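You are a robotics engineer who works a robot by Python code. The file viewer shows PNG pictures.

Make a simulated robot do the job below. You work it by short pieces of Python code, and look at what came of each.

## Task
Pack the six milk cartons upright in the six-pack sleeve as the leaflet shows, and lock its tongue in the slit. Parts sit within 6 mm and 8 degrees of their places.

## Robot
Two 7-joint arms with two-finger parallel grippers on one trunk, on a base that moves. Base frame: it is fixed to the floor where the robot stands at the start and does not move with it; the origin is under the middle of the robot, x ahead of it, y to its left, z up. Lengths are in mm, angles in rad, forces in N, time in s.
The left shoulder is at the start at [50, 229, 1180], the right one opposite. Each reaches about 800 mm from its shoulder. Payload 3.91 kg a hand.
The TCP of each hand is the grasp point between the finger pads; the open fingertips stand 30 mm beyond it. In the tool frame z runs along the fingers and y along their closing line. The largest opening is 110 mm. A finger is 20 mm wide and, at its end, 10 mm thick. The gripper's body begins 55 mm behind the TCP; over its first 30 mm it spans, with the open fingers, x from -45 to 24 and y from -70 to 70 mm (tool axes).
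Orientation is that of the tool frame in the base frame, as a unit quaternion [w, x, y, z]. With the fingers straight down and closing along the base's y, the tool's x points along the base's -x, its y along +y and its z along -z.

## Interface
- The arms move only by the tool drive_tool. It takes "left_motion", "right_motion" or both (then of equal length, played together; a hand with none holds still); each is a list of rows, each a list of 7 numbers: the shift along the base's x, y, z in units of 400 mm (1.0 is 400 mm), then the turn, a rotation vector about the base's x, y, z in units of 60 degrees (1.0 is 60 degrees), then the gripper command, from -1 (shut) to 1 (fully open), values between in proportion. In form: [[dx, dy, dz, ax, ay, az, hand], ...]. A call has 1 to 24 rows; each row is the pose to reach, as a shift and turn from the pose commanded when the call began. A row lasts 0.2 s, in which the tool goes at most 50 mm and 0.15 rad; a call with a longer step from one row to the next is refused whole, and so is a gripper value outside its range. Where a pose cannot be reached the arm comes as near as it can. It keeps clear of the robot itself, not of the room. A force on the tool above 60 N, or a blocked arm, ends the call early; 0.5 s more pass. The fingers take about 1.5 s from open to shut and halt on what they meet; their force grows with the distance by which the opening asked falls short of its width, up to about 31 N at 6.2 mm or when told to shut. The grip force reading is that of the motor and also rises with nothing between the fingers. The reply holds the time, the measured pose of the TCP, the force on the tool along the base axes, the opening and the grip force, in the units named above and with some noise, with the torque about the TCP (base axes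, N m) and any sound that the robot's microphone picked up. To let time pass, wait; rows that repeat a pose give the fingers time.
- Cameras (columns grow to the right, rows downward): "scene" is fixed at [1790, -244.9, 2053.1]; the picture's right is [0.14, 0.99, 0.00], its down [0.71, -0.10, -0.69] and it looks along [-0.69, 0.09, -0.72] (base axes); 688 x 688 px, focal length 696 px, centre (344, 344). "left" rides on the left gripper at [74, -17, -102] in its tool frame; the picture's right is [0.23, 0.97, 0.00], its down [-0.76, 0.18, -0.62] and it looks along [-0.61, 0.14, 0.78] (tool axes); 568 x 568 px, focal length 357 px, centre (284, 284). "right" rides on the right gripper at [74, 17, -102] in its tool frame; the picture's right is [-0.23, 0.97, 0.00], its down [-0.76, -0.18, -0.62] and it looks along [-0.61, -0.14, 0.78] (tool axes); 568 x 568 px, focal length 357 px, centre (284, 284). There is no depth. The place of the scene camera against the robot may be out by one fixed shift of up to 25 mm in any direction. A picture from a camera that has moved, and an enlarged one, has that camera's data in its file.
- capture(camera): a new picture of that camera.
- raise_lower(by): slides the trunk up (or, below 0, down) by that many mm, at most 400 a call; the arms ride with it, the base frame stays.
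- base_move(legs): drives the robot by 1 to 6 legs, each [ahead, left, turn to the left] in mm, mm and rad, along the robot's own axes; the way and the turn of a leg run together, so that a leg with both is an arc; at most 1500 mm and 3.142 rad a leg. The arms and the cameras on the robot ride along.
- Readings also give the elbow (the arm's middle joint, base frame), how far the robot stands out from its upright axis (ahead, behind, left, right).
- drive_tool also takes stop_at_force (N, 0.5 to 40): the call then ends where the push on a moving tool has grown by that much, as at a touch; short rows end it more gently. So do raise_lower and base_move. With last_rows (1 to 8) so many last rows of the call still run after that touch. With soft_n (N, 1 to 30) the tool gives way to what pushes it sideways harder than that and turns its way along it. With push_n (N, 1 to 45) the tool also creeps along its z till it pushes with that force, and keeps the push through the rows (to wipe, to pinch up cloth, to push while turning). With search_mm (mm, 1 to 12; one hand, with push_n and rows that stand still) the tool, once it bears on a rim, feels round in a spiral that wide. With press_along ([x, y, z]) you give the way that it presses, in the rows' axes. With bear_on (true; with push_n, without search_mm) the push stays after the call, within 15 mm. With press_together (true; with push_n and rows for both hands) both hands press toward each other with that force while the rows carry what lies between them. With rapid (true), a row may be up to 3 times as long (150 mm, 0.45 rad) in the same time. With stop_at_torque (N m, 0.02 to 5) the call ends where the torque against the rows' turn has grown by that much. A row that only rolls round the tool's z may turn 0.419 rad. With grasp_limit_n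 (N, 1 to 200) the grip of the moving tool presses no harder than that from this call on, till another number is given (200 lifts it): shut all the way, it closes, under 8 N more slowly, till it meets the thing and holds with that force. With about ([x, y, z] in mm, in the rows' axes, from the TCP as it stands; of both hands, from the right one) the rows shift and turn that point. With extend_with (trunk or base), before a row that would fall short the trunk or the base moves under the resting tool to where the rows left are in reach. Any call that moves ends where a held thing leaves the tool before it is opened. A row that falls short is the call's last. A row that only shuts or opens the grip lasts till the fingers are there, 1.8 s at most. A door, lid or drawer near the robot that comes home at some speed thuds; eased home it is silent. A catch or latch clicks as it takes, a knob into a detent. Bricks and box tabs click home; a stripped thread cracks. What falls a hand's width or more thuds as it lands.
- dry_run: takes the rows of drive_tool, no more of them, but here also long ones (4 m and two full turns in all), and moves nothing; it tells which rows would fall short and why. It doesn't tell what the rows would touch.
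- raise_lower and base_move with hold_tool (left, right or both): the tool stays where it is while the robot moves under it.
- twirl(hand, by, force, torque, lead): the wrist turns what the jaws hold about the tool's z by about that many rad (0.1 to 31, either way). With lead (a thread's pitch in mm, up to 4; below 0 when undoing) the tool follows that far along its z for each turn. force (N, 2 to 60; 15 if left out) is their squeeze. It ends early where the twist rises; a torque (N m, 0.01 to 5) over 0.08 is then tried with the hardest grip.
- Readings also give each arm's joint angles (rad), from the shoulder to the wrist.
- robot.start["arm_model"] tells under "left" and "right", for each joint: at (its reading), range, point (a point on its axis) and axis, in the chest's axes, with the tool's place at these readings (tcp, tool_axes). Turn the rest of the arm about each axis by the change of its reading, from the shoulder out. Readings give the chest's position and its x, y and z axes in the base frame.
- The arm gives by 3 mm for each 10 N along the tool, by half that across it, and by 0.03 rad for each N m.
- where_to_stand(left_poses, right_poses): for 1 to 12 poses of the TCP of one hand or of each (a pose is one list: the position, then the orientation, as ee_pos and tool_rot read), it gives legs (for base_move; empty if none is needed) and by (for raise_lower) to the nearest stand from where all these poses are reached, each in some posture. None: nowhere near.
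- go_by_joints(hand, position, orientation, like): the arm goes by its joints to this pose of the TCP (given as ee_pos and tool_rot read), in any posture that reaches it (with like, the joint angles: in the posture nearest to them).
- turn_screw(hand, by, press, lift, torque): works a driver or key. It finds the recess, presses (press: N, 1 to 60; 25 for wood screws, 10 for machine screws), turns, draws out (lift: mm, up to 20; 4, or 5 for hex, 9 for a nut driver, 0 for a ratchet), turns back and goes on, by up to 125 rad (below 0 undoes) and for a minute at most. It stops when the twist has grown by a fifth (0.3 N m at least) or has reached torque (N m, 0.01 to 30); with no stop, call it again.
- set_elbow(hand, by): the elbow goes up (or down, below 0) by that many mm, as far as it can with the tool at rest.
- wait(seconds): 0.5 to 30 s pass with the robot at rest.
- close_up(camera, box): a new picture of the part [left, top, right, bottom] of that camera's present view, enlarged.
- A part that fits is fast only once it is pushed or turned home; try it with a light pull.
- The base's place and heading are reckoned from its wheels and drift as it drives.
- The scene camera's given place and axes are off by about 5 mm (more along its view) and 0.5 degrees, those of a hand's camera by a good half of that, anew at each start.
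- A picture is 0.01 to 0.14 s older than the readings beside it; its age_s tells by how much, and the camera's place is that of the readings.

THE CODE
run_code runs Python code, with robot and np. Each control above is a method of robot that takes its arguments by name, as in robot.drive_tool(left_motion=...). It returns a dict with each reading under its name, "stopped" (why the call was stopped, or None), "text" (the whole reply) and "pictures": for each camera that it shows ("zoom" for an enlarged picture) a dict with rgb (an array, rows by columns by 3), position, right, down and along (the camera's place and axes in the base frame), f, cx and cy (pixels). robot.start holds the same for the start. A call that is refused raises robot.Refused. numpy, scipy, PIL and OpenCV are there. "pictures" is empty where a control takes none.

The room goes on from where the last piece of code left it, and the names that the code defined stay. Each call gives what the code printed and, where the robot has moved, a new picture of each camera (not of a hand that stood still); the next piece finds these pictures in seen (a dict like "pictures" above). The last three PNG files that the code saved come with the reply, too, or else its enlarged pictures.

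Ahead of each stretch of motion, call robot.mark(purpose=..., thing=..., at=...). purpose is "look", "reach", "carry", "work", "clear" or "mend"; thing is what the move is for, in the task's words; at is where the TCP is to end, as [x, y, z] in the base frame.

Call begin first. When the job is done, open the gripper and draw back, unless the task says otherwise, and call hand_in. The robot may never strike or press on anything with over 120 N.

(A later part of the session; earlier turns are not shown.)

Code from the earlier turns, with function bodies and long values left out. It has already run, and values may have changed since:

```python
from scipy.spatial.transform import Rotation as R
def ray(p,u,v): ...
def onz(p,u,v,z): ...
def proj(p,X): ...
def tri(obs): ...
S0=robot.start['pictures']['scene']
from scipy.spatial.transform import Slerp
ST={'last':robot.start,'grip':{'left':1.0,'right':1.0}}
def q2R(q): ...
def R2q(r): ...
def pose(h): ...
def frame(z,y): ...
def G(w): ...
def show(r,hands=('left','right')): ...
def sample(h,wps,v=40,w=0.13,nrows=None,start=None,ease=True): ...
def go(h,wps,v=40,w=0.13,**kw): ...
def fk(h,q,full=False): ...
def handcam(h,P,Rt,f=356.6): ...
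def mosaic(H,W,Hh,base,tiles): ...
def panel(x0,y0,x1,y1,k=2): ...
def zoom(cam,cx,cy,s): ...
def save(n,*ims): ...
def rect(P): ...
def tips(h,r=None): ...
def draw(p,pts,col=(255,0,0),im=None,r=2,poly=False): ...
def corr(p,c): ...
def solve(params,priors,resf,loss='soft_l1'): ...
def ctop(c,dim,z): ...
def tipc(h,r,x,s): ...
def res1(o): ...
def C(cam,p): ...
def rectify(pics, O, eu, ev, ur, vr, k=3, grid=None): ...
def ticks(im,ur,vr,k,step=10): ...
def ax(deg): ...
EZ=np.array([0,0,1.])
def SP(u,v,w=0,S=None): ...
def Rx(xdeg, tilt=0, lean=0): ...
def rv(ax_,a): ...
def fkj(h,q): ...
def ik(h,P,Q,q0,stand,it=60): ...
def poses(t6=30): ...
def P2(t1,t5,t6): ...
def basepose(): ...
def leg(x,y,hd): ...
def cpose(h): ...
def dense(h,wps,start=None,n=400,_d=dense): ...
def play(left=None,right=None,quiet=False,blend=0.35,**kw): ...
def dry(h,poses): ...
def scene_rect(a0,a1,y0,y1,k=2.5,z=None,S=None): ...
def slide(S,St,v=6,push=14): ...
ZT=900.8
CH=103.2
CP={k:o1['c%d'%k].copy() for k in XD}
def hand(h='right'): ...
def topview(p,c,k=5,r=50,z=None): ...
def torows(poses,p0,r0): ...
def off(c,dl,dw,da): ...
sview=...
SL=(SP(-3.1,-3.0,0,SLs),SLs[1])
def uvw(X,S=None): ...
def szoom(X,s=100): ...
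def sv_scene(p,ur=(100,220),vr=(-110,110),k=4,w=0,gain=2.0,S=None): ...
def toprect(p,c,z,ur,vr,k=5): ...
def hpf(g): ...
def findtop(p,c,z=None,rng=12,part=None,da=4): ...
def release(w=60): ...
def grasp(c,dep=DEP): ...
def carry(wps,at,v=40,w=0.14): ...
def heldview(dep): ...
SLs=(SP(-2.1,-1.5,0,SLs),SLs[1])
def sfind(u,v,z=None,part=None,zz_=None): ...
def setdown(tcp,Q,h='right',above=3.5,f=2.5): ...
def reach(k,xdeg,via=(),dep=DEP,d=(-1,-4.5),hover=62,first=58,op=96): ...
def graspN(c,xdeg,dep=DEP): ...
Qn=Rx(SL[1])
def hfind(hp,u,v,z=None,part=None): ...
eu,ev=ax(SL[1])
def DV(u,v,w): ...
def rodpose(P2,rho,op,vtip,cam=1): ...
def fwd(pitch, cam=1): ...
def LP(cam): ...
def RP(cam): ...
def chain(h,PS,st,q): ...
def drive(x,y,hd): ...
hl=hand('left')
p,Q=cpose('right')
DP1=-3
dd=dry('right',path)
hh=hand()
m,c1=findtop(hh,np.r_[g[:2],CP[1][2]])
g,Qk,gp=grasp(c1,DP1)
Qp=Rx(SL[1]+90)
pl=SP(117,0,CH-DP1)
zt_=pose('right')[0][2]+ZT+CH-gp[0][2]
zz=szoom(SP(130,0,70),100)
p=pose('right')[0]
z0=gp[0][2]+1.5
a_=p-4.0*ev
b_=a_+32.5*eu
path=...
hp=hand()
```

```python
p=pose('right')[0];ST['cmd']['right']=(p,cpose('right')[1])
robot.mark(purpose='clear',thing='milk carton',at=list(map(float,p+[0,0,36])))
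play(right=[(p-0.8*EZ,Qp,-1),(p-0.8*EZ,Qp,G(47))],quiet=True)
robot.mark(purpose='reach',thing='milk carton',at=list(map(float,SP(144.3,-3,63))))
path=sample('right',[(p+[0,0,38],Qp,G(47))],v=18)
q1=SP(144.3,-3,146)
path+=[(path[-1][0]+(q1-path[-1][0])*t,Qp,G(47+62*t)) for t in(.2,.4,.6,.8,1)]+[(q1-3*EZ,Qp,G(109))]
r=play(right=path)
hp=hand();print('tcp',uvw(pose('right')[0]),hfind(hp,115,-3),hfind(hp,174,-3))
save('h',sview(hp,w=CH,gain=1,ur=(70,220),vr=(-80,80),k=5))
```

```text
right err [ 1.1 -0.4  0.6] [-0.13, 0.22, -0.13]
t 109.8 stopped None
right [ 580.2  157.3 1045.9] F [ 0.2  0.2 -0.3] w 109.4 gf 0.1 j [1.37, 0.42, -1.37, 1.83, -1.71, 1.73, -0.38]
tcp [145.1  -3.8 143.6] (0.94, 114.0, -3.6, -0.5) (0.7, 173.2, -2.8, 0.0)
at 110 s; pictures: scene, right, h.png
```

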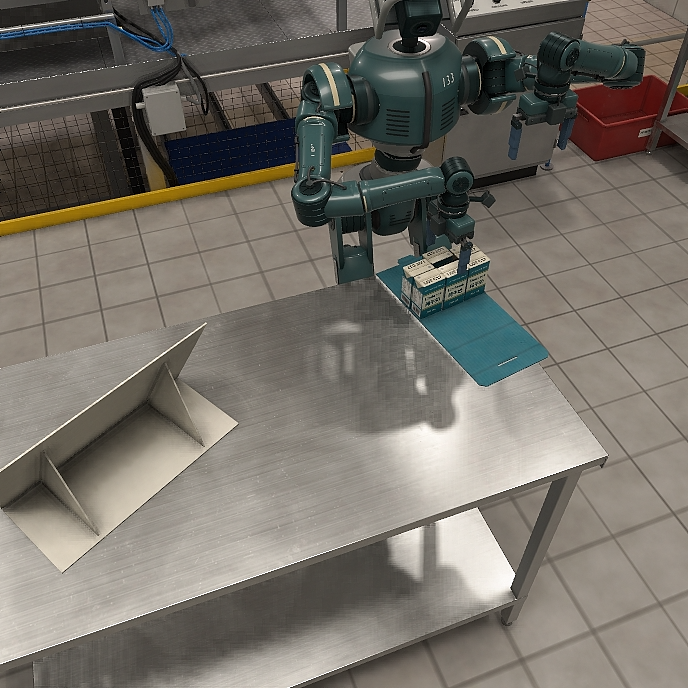

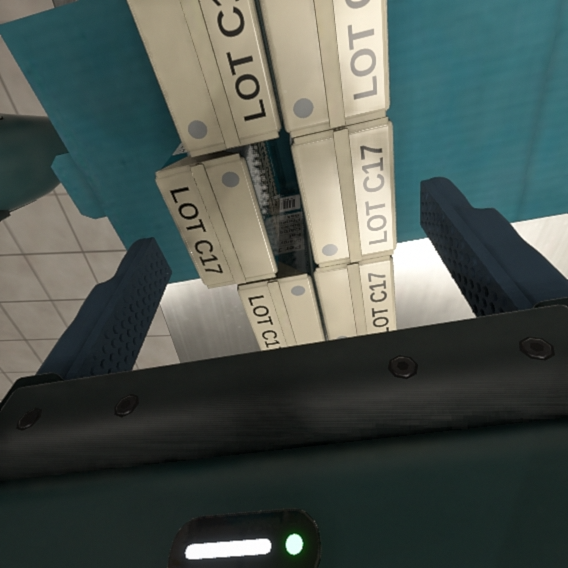

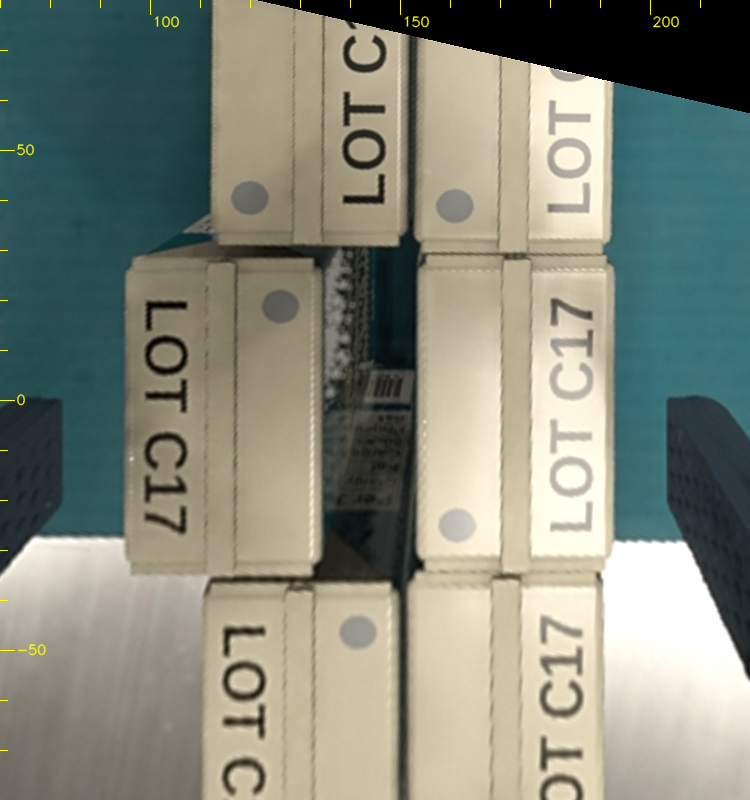

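```python
ST['cmd']['right']=(pose('right')[0],cpose('right')[1])
robot.mark(purpose='reach',thing='milk carton',at=list(map(float,SP(144.5,-3.5,63))))
r=play(right=[(SP(144.5,-3.5,138),Qp,G(109)),(SP(144.5,-3.5,128),Qp,G(109))],stop_at_force=3,quiet=True)
assert not r['stopped']
r=go('right',[(SP(144.5,-3.5,63),Qp,G(109))],v=18)
robot.mark(purpose='work',thing='milk carton',at=list(map(float,SP(152.3,-3.5,63))))
path=[(SP(144.5+7.8*t,-3.5,63),Qp,G(109-30*t)) for t in np.linspace(1/8,1,8)]
r=play(right=path+[path[-1]],grasp_limit_n=10)
hp=hand();print('tcp',uvw(pose('right')[0]));save('h',sview(hp,w=CH,gain=1,ur=(90,220),vr=(-20,80),k=6))
zz=szoom(SP(150,0,50),100);save('z',zz,sv_scene(zz,k=4))
```

```text
right err [-0.2 -1.1 -0.6] [0.03, -0.16, 0.03]
t 112.2 stopped None
right [579.3 156.2 964.7] F [ 0.2 -0.2  0.4] w 109.4 gf 0.1 j [1.25, 0.43, -1.48, 1.8, -1.87, 1.6, -0.41]
right err [-1.3  0.5 -1.6] [-0.16, -0.03, 0.13]
t 115.6 stopped None
right [585.4 160.7 963.7] F [-0.5 -0.3 -0.2] w 80.5 gf 0.6 j [1.25, 0.42, -1.47, 1.76, -1.87, 1.6, -0.43]
tcp [151.2  -2.5  61.4]
at 116 s; pictures: scene, right, h.png, z.png
```

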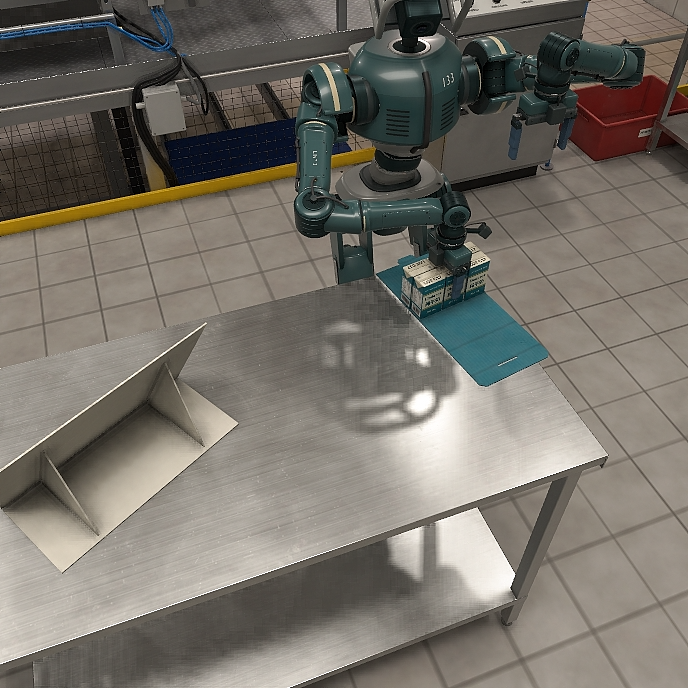

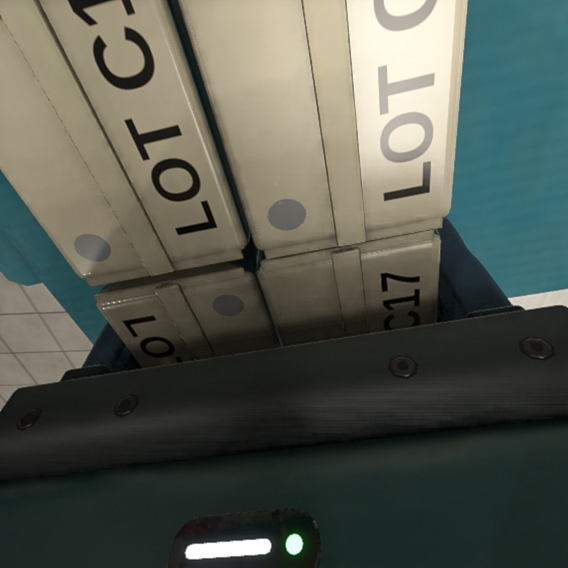

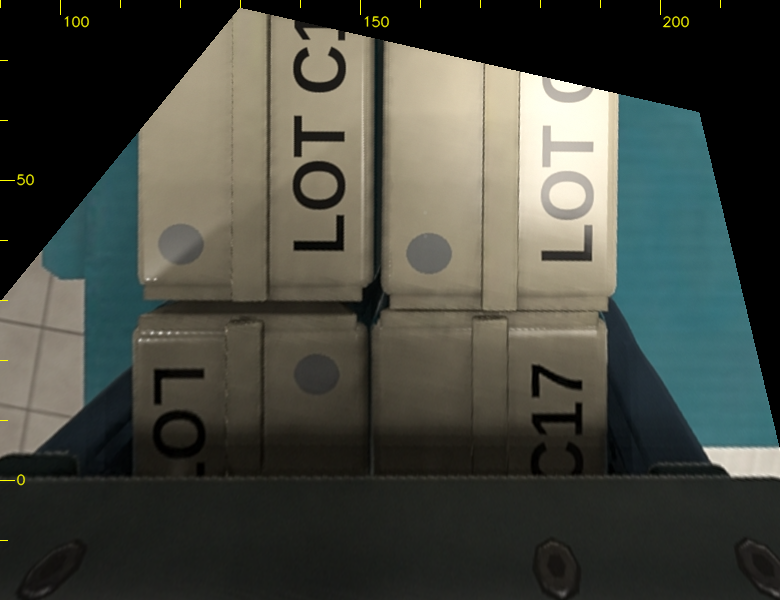

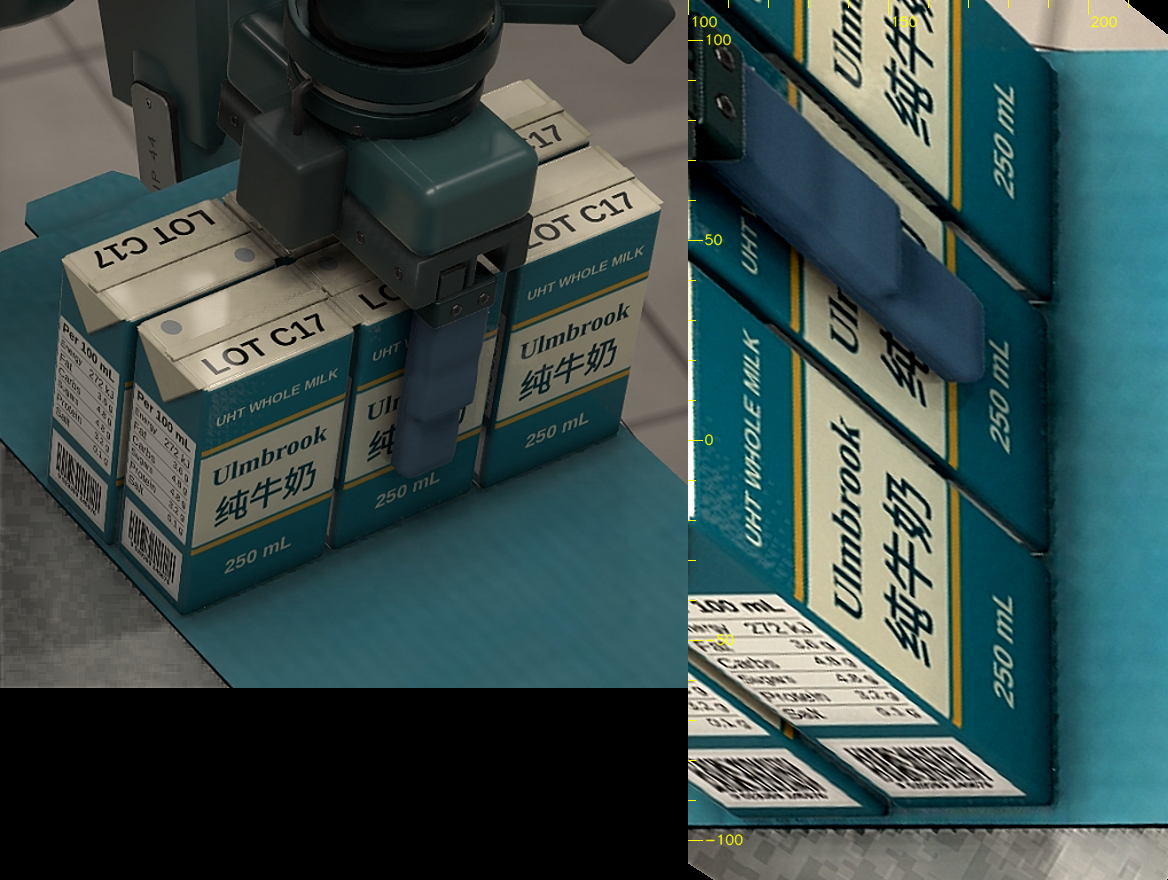

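```python
p=pose('right')[0];ST['cmd']['right']=(p,cpose('right')[1]);g_=ST['grip']['right']
play(right=[(p+1.3*eu,Qp,g_),(p+1.3*eu,Qp,g_)],quiet=True)
robot.mark(purpose='clear',thing='milk carton',at=list(map(float,p+[0,0,105])))
p=cpose('right')[0]
play(right=[(p,Qp,G(96))]+sample('right',[(p+[0,0,105],Qp,G(96))],v=26,start=(p,Qp,G(96))))
robot.mark(purpose='reach',thing='six-pack sleeve',at=list(map(float,SP(322,112,-12))))
r=drive(88,388,-31)
zz=szoom(SP(150,0,50),100);print([sfind(u,v) for u in(172,132) for v in(-63,0,64)]);save('z',zz,sv_scene(zz,w=CH,gain=1))
```

```text
right err [ 3.  -1.6  1.3] [0.16, 0.03, 0.03]
t 118.5 stopped None
right [ 589.4  159.6 1069.9] F [ 0.5 -0.5  0.1] w 95.4 gf 0.0 j [1.42, 0.41, -1.34, 1.8, -1.67, 1.76, -0.4]
t 121.4 stopped None
left [ 502.6  316.3 1265.3] F [ 0.4 -0.4  0.2] w 109.9 gf 0.1 j [1.93, 0.68, -1.32, 1.83, -1.16, 1.94, -1.88]
right [ 424.4  125.5 1069.3] F [0.  0.4 1. ] w 95.4 gf 0.0 j [1.41, 0.41, -1.34, 1.8, -1.68, 1.76, -0.4]
(90.4, 386.7, np.float64(-31.205484564819667), 1245.6)
[(0.89, np.float64(172.2), np.float64(-62.4), np.float64(0.5)), (0.9, np.float64(171.8), np.float64(0.6), np.float64(0.5)), (0.9, np.float64(172.2), np.float64(63.8), np.float64(0.0)), (0.91, np.float64(131.2), np.float64(-65.2), np.float64(0.5)), (0.89, np.float64(131.8), np.float64(-0.4), np.float64(1.0)), (0.91, np.float64(131.6), np.float64(65.0), np.float64(0.0))]
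at 121 s; pictures: scene, right, left, z.png
```

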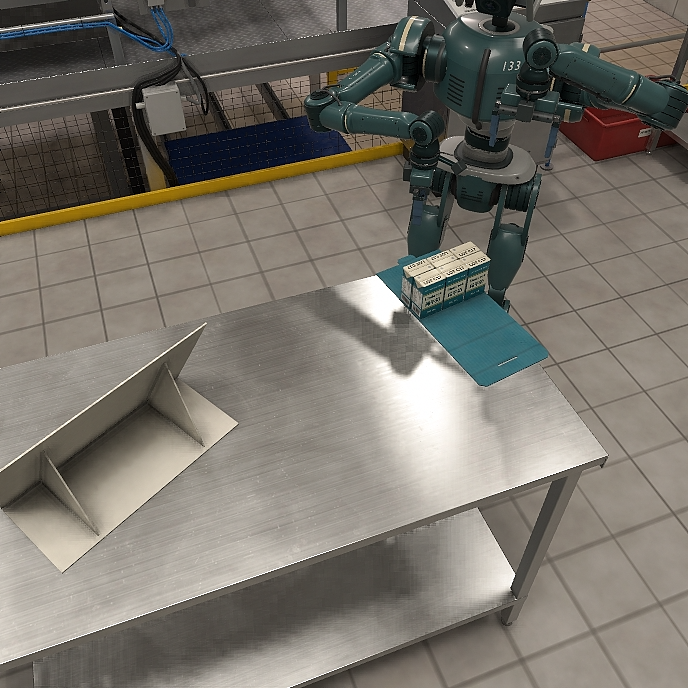

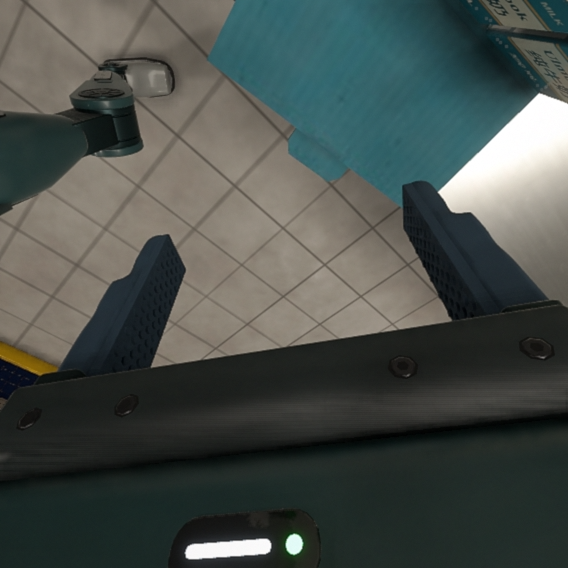

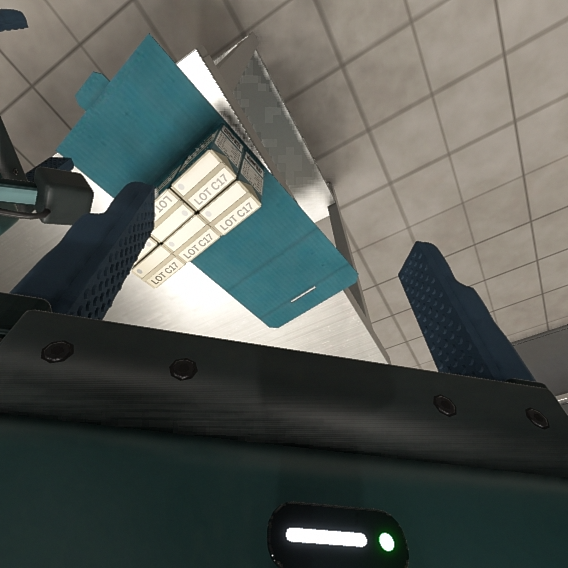

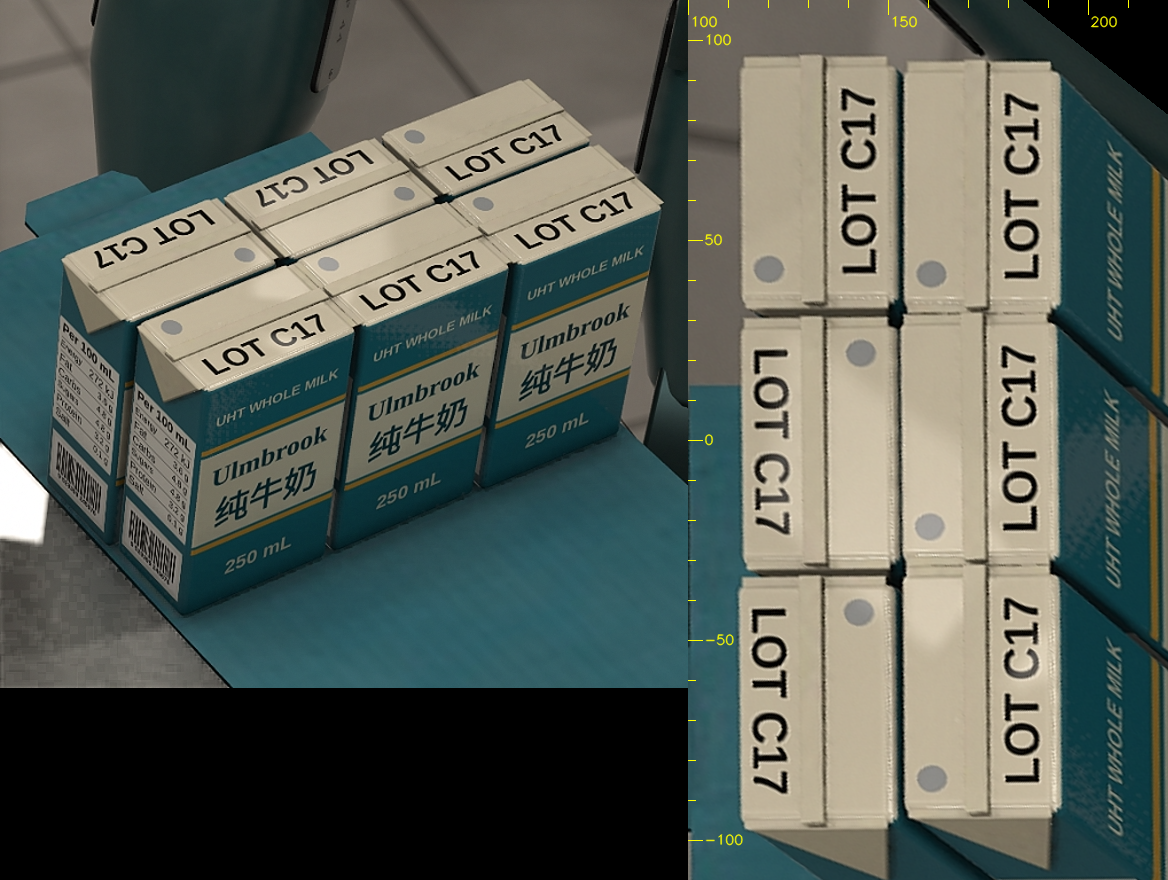

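```python
def hz(h,X,s=140):
    p=hand(h);c=proj(p,X);return C(h,zoom(h,c[0],c[1],s))
hl=hand('left');hr=hand('right')
lz=[hl,hz('left',SP(30,40,0)),hz('left',SP(380,20,0)),hz('left',SP(240,60,0)),hz('left',SP(150,40,CH),110)]
save('l',sview(lz,ur=(-40,450),vr=(-115,135),k=3,gain=1))
save('r',sview(hr,ur=(-40,120),vr=(-115,115),k=4,gain=1))
print([hfind(lz[-1],u,v) for u,v in((172,0),(172,64),(132,65))])
```

```text
[(0.6, 171.6, -5.6, -0.5), (0.65, 172.9, 57.6, -0.5), (0.65, 132.3, 59.2, -0.5)]
at 121 s; pictures: l.png, r.png
```

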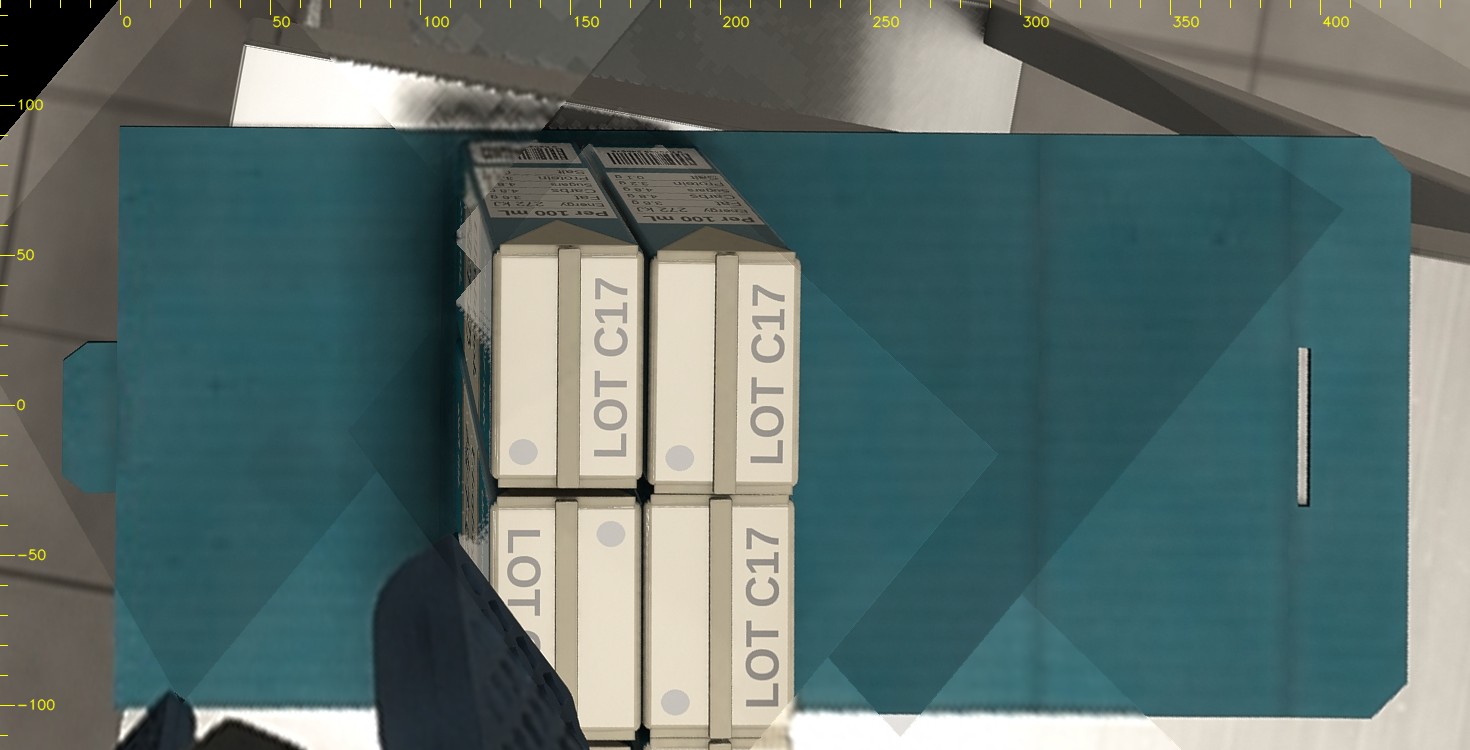

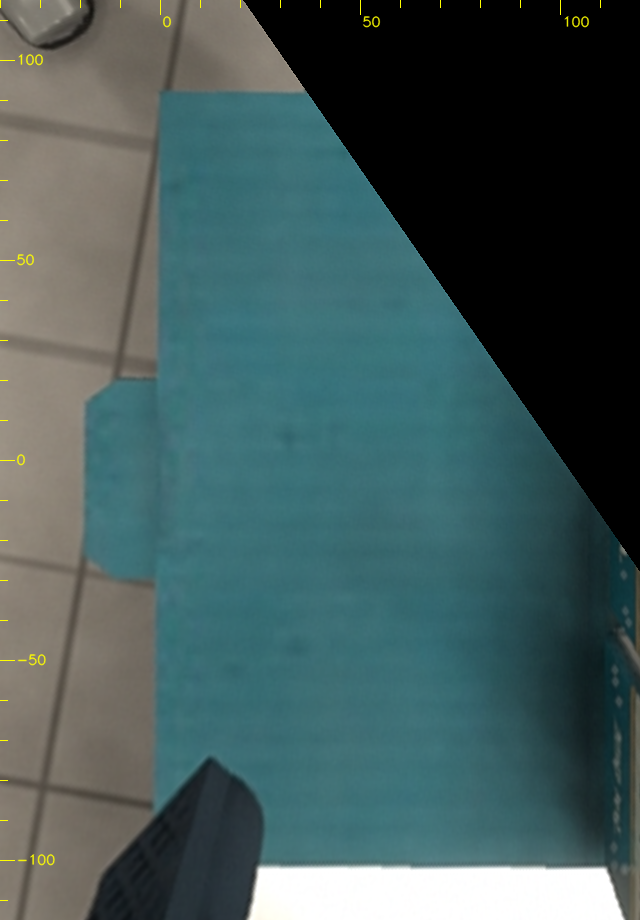

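```python
SL=(SP(-0.7,-4.3,0),SL[1]-0.45);eu,ev=ax(SL[1])
OP=64
def rodpose(P2,rho,op,vtip,cam=-1,yaw=0):
    a=np.radians(rho);c=np.array([np.cos(a),np.sin(a)]);n=np.array([-np.sin(a),np.cos(a)])
    c3=DV(c[0],0,c[1]);n3=DV(n[0],0,n[1]);T=R.from_rotvec(n3*np.radians(-yaw));z=T.apply(DV(0,-1,0));c3=T.apply(c3)
    tip=SP(P2[0],vtip,P2[1])
    return tip+c3*op/2-n3*10-z*30,frame(z,np.cross(z,n3*cam)),G(op)
H1=np.array([194.3,-0.75])
def ph1(rho,vtip,cam,yaw,gap=0.75,s=98):
    a=np.radians(rho);return rodpose(H1+s*np.array([np.cos(a),np.sin(a)])-gap*np.array([-np.sin(a),np.cos(a)]),rho,OP,vtip,cam,yaw)
def ph2(rho,cam,w2,vtip=30,u2=195.3,op=OP): return rodpose((u2,w2),rho,op,vtip,cam)
print(np.round([np.r_[uvw(ph1(0,87,-1,10)[0]+ph1(0,87,-1,10)[1].apply([0,s*32,30]))] for s in(-1,1)],1))
for cam in(-1,1):
    pre=ph1(0,135,cam,10,gap=8)
    seq=[(SP(250,215,230),None,None)]
    Qm=Slerp([0,1],R.concatenate([pose('left')[1],pre[1]]))(0.5)
    seq=[(SP(250,200,200),Qm,G(85)),pre,ph1(0,87,cam,10,gap=8)]+[ph1(r_,v_,cam,y_) for r_,v_,y_ in((15,80,8),(30,60,5),(50,45,2),(70,35,0),(88,30,0))]+[ph2(r_,cam,w_) for r_,w_ in((110,95),(130,91),(155,86))]
    print(cam,np.degrees((pre[1]*pose('left')[1].inv()).magnitude()),dry('left',seq))
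```

```text
[[292.3  87.  -11.5]
 [355.3  75.9 -11.5]]
-1 99.27822720731696 left hand would fall short: row 6, 7, 8, 9, 10, 11 (row 6: joint 5, 7 at its end (1 is at the shoulder); short by 39.0 mm and 0.314 rad; another posture of the arm reaches the last pose; with extend_with the robot looks for a place from which the rows are in reach)
1 147.0105882220664 every row is in reach
at 121 s; pictures: scene
```

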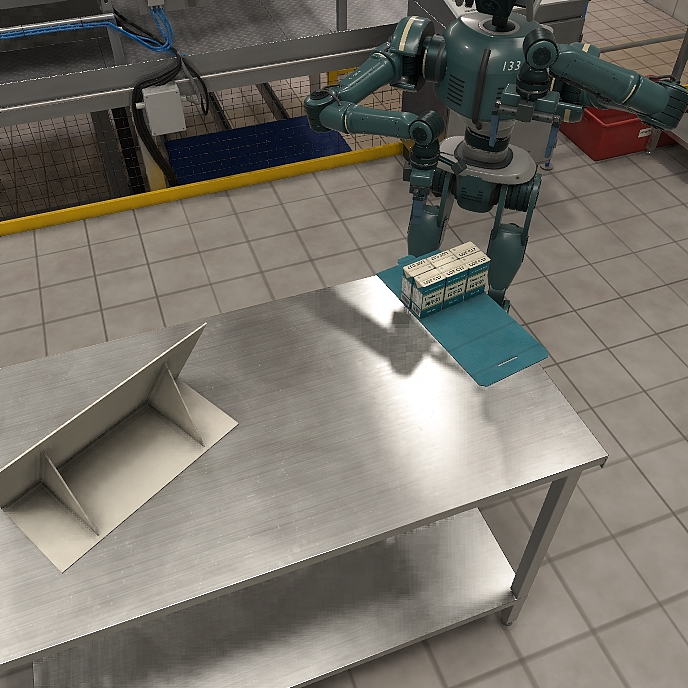

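```python
pre=ph1(0,118,1,10,gap=7)
Qm=Slerp([0,1],R.concatenate([pose('left')[1],pre[1]]))(0.6)
path=sample('left',[(SP(275,190,150),Qm,G(85)),pre],v=40,w=0.14)
d=dry('left',path);print(len(path),d);assert 'every' in d
robot.mark(purpose='reach',thing='six-pack sleeve',at=list(map(float,ph1(0,87,1,10,gap=6)[0])))
r=play(left=path)
hl=hand('left')
def tipsuvw(h): return np.array([uvw(t) for t in tips(h)])
print(tipsuvw('left'))
save('l',sview(hl,ur=(220,440),vr=(20,140),k=4,gain=1))
zz=szoom(SP(325,110,0),100);save('z',zz)
```

```text
20 every row is in reach
left err [-0.4  0.1 -1.1] [0.34, 0.03, 0.27]
t 126.0 stopped None
left [699.  355.  883.4] F [ 0.  -0.1  0.3] w 63.8 gf 0.1 j [0.61, 0.88, -1.26, 1.07, 0.39, 0.87, -2.51]
[[355.1 107.4 -29.1]
 [355.  107.3  -9.1]
 [364.9 105.6  -9.1]
 [364.9 105.7 -29.1]
 [292.2 118.2 -29.1]
 [292.1 118.1  -9.1]
 [282.3 119.7  -9.1]
 [282.3 119.9 -29.1]]
at 126 s; pictures: scene, left, l.png, z.png
```

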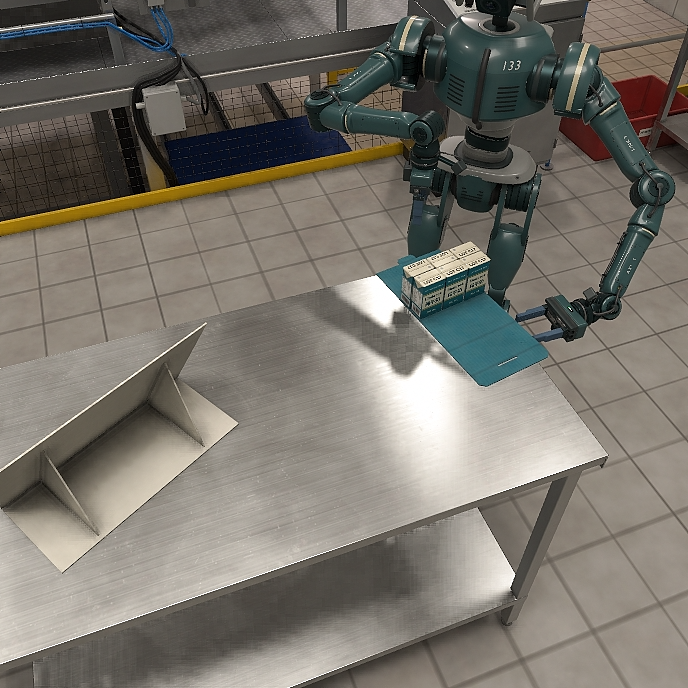

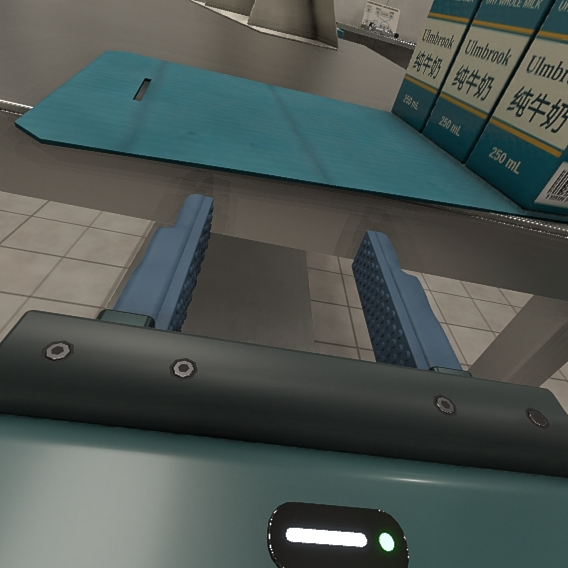

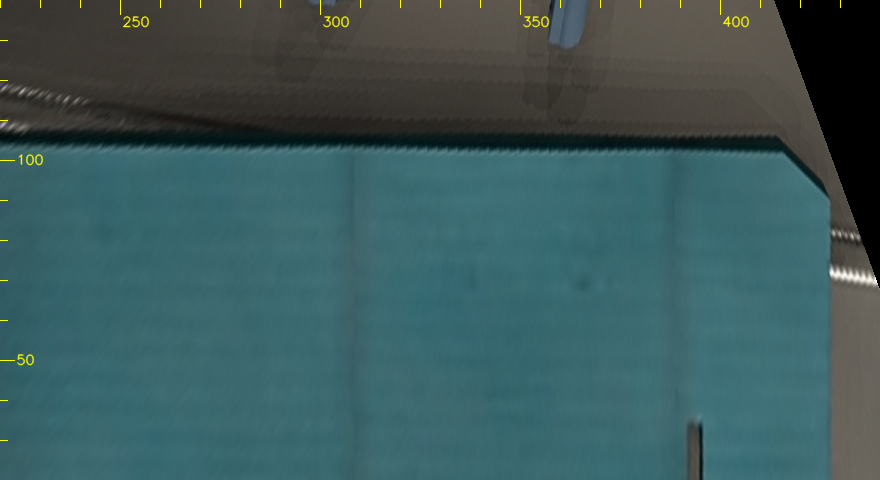

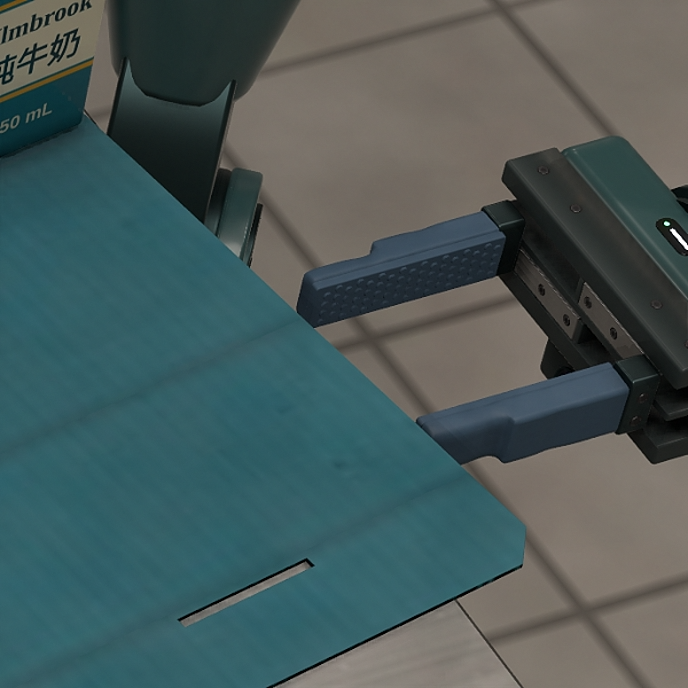

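```python
def fingerwire(h,p,im=None):
    P,Q=pose(h);w=ST['last'][h+'_width']/2;im=p['rgb'].copy() if im is None else im
    for s in(-1,1):
        for pts in ([(-10,0,30),(10,0,30),(10,10,30),(-10,10,30)],[(10,0,30),(10,0,-40)],[(-10,0,30),(-10,0,-40)],[(10,10,30),(10,10,0)]):
            draw(p,[P+Q.apply([x,s*(w+y),z]) for x,y,z in pts],(255,0,0),im,poly=True)
    return im
za=C('left',zoom('left',195,240,130));zb=C('left',zoom('left',385,275,130))
save('a',fingerwire('left',za),fingerwire('left',zb))
save('b',fingerwire('left',zz))
```

```text
at 126 s; pictures: a.png, b.png
```

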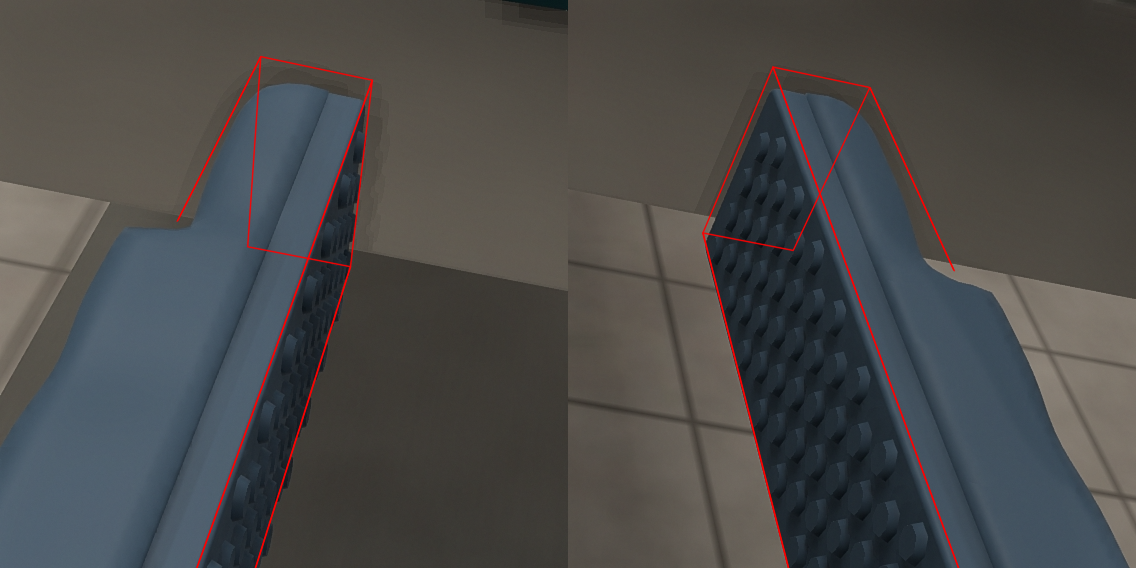

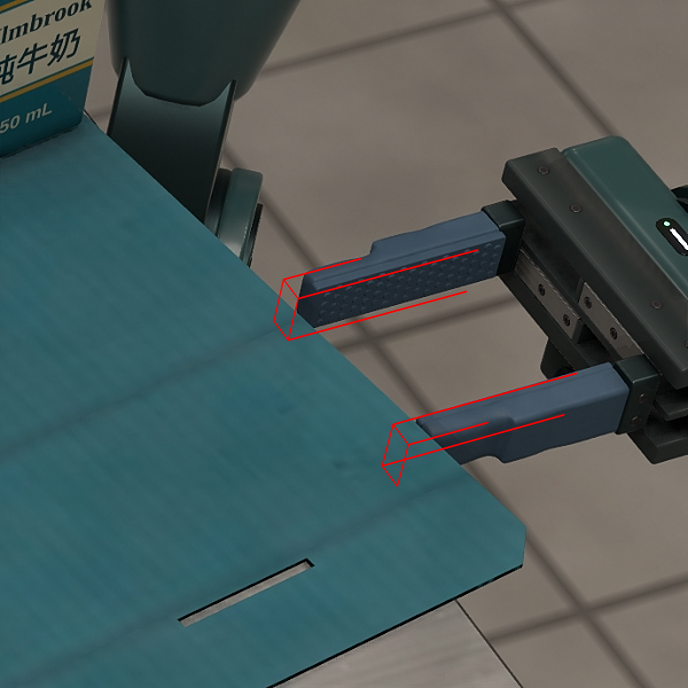

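```python
def mkscene():
    T=R.from_euler('z',SL[1]-SLs[1],degrees=True)
    def CS(p):
        q=C('scene',p);q['position']=SL[0]+T.apply(q['position']-SLs[0])
        for k in('right','down','along'): q[k]=T.apply(q[k])
        return q
    return CS
CS=mkscene()
def sz(X,s=100):
    c=proj(CS(S0),X);return CS(zoom('scene',c[0],c[1],s))
r=go('left',[ph1(0,87,1,10,gap=6)],v=6,stop_at_force=4)
assert not r['stopped']
robot.mark(purpose='work',thing='six-pack sleeve',at=list(map(float,ph1(88,30,1,0)[0])))
def vt(rho): return float(np.interp(rho,[0,12,25,45,70,88],[87,86,72,52,36,30]))
def yw(rho): return float(np.interp(rho,[0,12,60],[10,10,0]))
path=[ph1(r_,vt(r_),1,yw(r_)) for r_ in(-1,2,6,11,17,23,29,34,37)]
print(dry('left',path+[ph1(r_,vt(r_),1,yw(r_)) for r_ in range(44,89,7)]+[ph2(r_,1,w_) for r_,w_ in((100,96),(110,95),(120,93),(130,91),(140,89),(155,86))]))
r=play(left=path)
def chainwire(p,th,im=None,col=(255,0,0)):
    # th: absolute angles (deg) of back wall, top, flap
    pt=np.array([194.3,0.]);im=p['rgb'].copy() if im is None else im
    for L,a in zip((112.7,83.7,39.8),th):
        q=pt+L*np.array([np.cos(np.radians(a)),np.sin(np.radians(a))])
        draw(p,[SP(pt[0],-96.2,pt[1]),SP(q[0],-96.2,q[1]),SP(q[0],96.2,q[1]),SP(pt[0],96.2,pt[1])],col,im,poly=True);pt=q
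    return im
zz=sz(SP(270,20,60),170);save('z',fingerwire('left',zz,chainwire(zz,(37,37,37))))
```

```text
left err [0.1 1.1 0.1] [0.0, 0.0, -0.07]
t 128.0 stopped None
left [710.9 327.1 885.6] F [ 0.2 -0.4 -0.5] w 63.8 gf 0.0 j [0.67, 0.8, -1.27, 0.99, 0.36, 0.86, -2.47]
every row is in reach
left err [-0.7  1.5  0.9] [0.0, -0.41, -0.01]
t 130.2 stopped None
left [697.8 297.1 973.5] F [ 1.2  3.5 -1.3] w 63.7 gf 0.0 j [0.51, 0.93, -0.9, 1.49, 0.14, 0.36, -2.96]
at 130 s; pictures: scene, left, z.png
```

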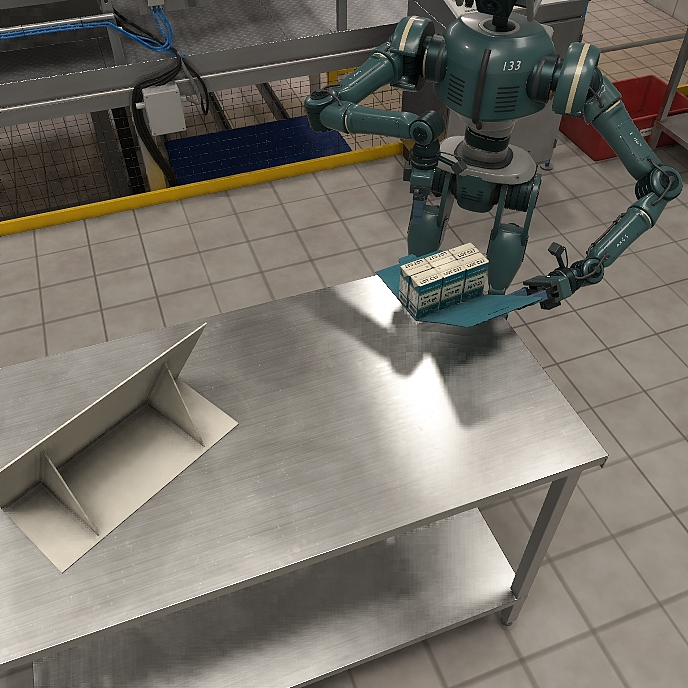

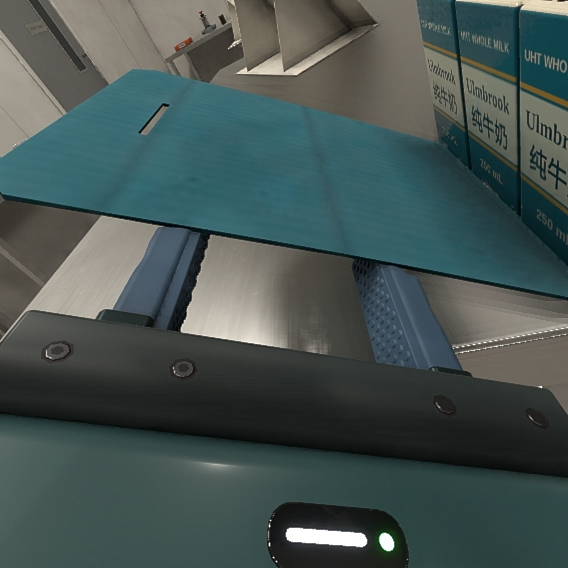

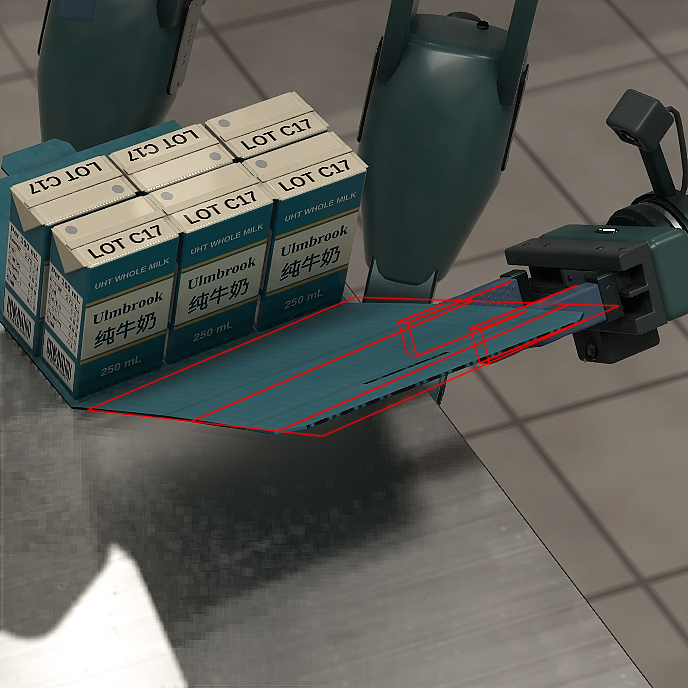

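```python
def fuvw(F):
    e1,e2=ax(SL[1]);F=np.array(F);return np.array([F@e1,F@e2,F[2]])
def meanF(t=1.0):
    r=robot.wait(seconds=t);ST['last']=r
    for h in('left','right'): print(h,'F',np.round(fuvw(r[h+'_contact_force']),2).tolist(),'T',np.round(fuvw(r[h+'_torque']),3).tolist(),'tcp',uvw(r[h+'_ee_pos']))
    return r
r=meanF(1.0)
zz=sz(SP(150,0,50),100)
def cfind(p,u,v,rng=14,da=6,z=None):
    m,c=findtop(p,np.r_[SP(u,v,0)[:2],SL[1]+90],z=z or SL[0][2]+CH,rng=rng,da=da);q=uvw(np.r_[c[:2],0])
    return round(float(m),2),round(float(q[0]),1),round(float(q[1]),1),round(float(c[2]-SL[1]-90),1)
print([cfind(zz,u,v) for u in(172,132) for v in(-63,0,64)])
z2_=sz(SP(40,0,0),100)
save('z',sview([z2_,zz],ur=(-40,220),vr=(-125,115),k=3.5,gain=1.5))
```

```text
left F [1.89, 2.91, -0.4] T [-0.079, -0.065, 0.05] tcp [306.3  88.6  71.3]
right F [-0.19, 0.61, 0.4] T [0.004, 0.009, -0.03] tcp [-10.4  31.1 167.8]
[(0.91, 167.4, -68.0, -2.5), (0.87, 170.2, -5.1, -2.5), (0.91, 174.1, 57.9, -3.0), (0.91, 126.3, -68.8, -2.5), (0.88, 130.2, -4.1, -2.5), (0.91, 133.5, 61.3, -3.0)]
at 131 s; pictures: scene, z.png
```

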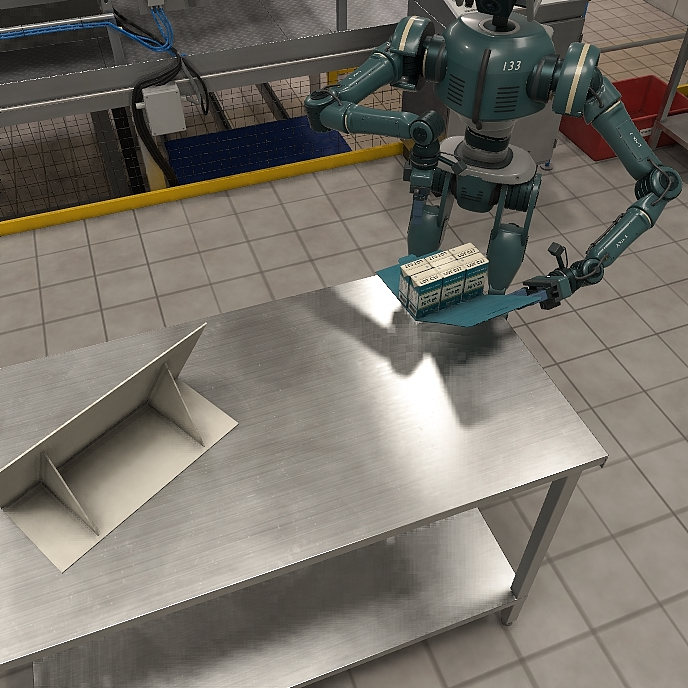

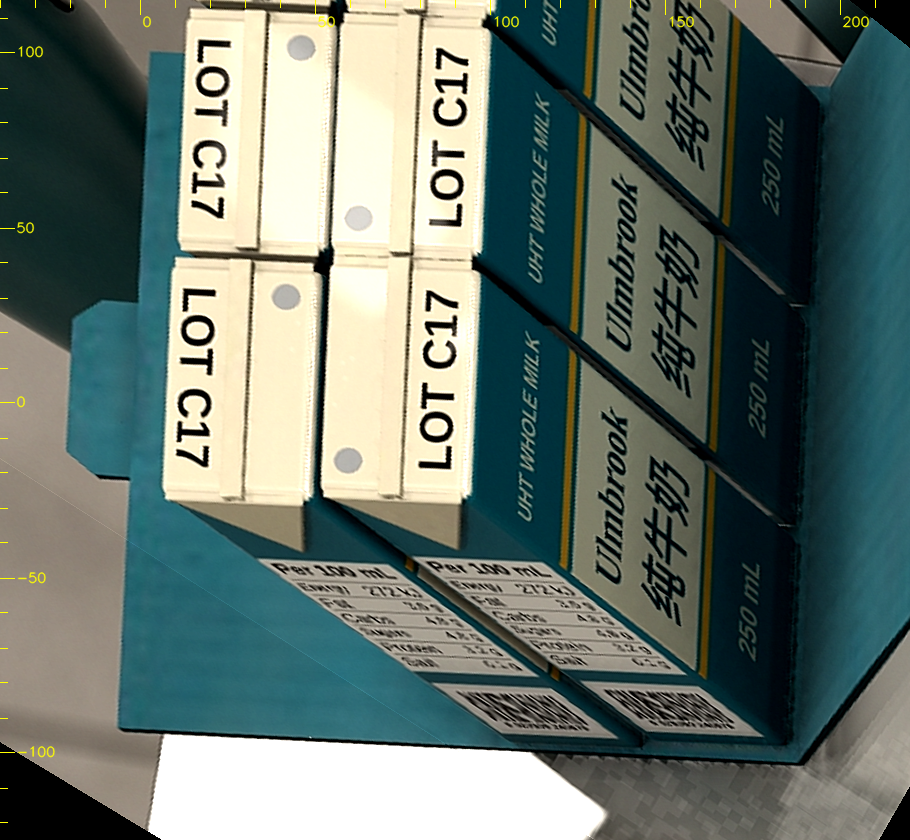

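```python
def mkscene(Sa,Sb):
    Sa=(Sa[0].copy(),Sa[1]);Sb=(Sb[0].copy(),Sb[1]);T=R.from_euler('z',Sb[1]-Sa[1],degrees=True)
    def CS(p):
        q=C('scene',p);q['position']=Sb[0]+T.apply(q['position']-Sa[0])
        for k in('right','down','along'): q[k]=T.apply(q[k])
        return q
    return CS
CS=mkscene(SLs,SL)
REF=np.array([(172.2,-62.4),(171.8,.6),(172.2,63.8),(131.2,-65.2),(131.8,-.4),(131.6,65.0)])
def refit(obs,idx=range(6)):
    global SL,eu,ev
    A=REF[list(idx)];B=np.array(obs,float);a0=A.mean(0);b0=B.mean(0);A_=A-a0;B_=B-b0
    th=np.arctan2((A_[:,0]*B_[:,1]-A_[:,1]*B_[:,0]).sum(),(A_*B_).sum());Rm=np.array([[np.cos(th),-np.sin(th)],[np.sin(th),np.cos(th)]])
    t=b0-Rm@a0;print('shift',t,np.degrees(th),'resid',B-(A@Rm.T+t))
    SL=(SP(t[0],t[1],0),SL[1]+np.degrees(th));eu,ev=ax(SL[1])
refit([(167.4,-68.0),(170.2,-5.1),(174.1,57.9),(126.3,-68.8),(130.2,-4.1),(133.5,61.3)])
print(tipsuvw('left'))
def rod(P2,rho,op,vtip,yaw=0,pitch=0):
    a=np.radians(rho);c3=DV(np.cos(a),0,np.sin(a));n3=DV(-np.sin(a),0,np.cos(a))
    T=R.from_rotvec(n3*np.radians(-yaw));z=T.apply(DV(0,-1,0));c3=T.apply(c3)
    b=np.radians(pitch);z,x=z*np.cos(b)+n3*np.sin(b),n3*np.cos(b)-z*np.sin(b)
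    return SP(P2[0],vtip,P2[1])+c3*op/2-x*10-z*30,frame(z,np.cross(z,x)),G(op)
def w1(rho,s,op,vtip,yaw,pitch):
    a=np.radians(rho);return rod(H1+s*np.array([np.cos(a),np.sin(a)])-0.75*np.array([-np.sin(a),np.cos(a)]),rho,op,vtip,yaw,pitch)
def two(P2,P1,vtip=40,pitch=6):
    d=np.array(P1,float)-P2;return rod(P2,np.degrees(np.arctan2(d[1],d[0]))%360,np.linalg.norm(d),vtip,0,pitch)
H2=np.array([194.3,112.7])
def dirv(a): return np.array([np.cos(np.radians(a)),np.sin(np.radians(a))])
def ontop(th,s,H=H2): return H+s*dirv(th)+1.0*dirv(th-90)
PH1=[w1(r_,s_,o_,v_,y_,p_) for r_,s_,o_,v_,y_,p_ in((38,99,66,76,2,3),(41,100,70,76,1,6),(46,101,76,72,0,7),(52,102,82,66,0,7),(58,102,88,60,0,7),(64,103,94,54,0,7),(70,103,100,48,0,7),(76,103,105,43,0,6),(81,103,108,40,0,6),(84,103,108,40,0,6))]
PH2=[two((195.8,103),ontop(th,98)) for th in(92,100,110,120,130,140,150,160,170,178)]
H3=H2+83.7*dirv(184)
PH3=[two((195.6,w2),ontop(184+f,s,H3)) for f,s,w2 in((0,19,100),(20,22,96),(40,24,90),(60,24,85),(75,24,83))]
for n_,seq in(('1',PH1),('12',PH1[1::2]+PH2),('123',PH1[1::2]+PH2+PH3)): print(n_,dry('left',seq))
print([(round(55*(p[2]+1)),uvw(p[0]).round(0).tolist()) for p in PH2+PH3])
```

```text
shift [-1.3  3.3] -3.0052711250450876 resid [[ 0.   0.1]
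 [-0.1  0. ]
 [ 0.1 -0. ]
 [ 0.  -0.1]
 [-0.1 -0. ]
 [-0.   0. ]]
[[333.9  70.6  81.2]
 [321.7  70.   97.1]
 [329.7  69.6 103.2]
 [341.8  70.3  87.3]
 [283.2  72.9  42.7]
 [271.1  72.2  58.6]
 [263.1  72.6  52.6]
 [275.2  73.2  36.7]]
1 every row is in reach
12 left hand would fall short: row 13, 14, 15 (row 13: joint 3, 7 at its end (1 is at the shoulder); short by 8.0 mm and 0.157 rad; another posture of the arm reaches the last pose; with extend_with the robot looks for a place from which the rows are in reach)
123 left hand would fall short: row 13, 14, 15, 16, 17, 18, 19, 20 (row 13: joint 3, 7 at its end (1 is at the shoulder); short by 8.0 mm and 0.157 rad; another posture of the arm reaches the last pose; with extend_with the robot looks for a place from which the rows are in reach)
[(108, [207.0, 69.0, 157.0]), (108, [200.0, 69.0, 158.0]), (108, [191.0, 69.0, 158.0]), (107, [183.0, 69.0, 157.0]), (107, [174.0, 69.0, 154.0]), (106, [167.0, 69.0, 149.0]), (105, [160.0, 69.0, 144.0]), (103, [155.0, 69.0, 137.0]), (102, [150.0, 69.0, 129.0]), (100, [148.0, 69.0, 123.0]), (104, [145.0, 69.0, 116.0]), (105, [143.0, 69.0, 110.0]), (103, [144.0, 69.0, 104.0]), (96, [148.0, 69.0, 98.0]), (90, [150.0, 69.0, 96.0])]
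at 131 s; pictures: scene
```

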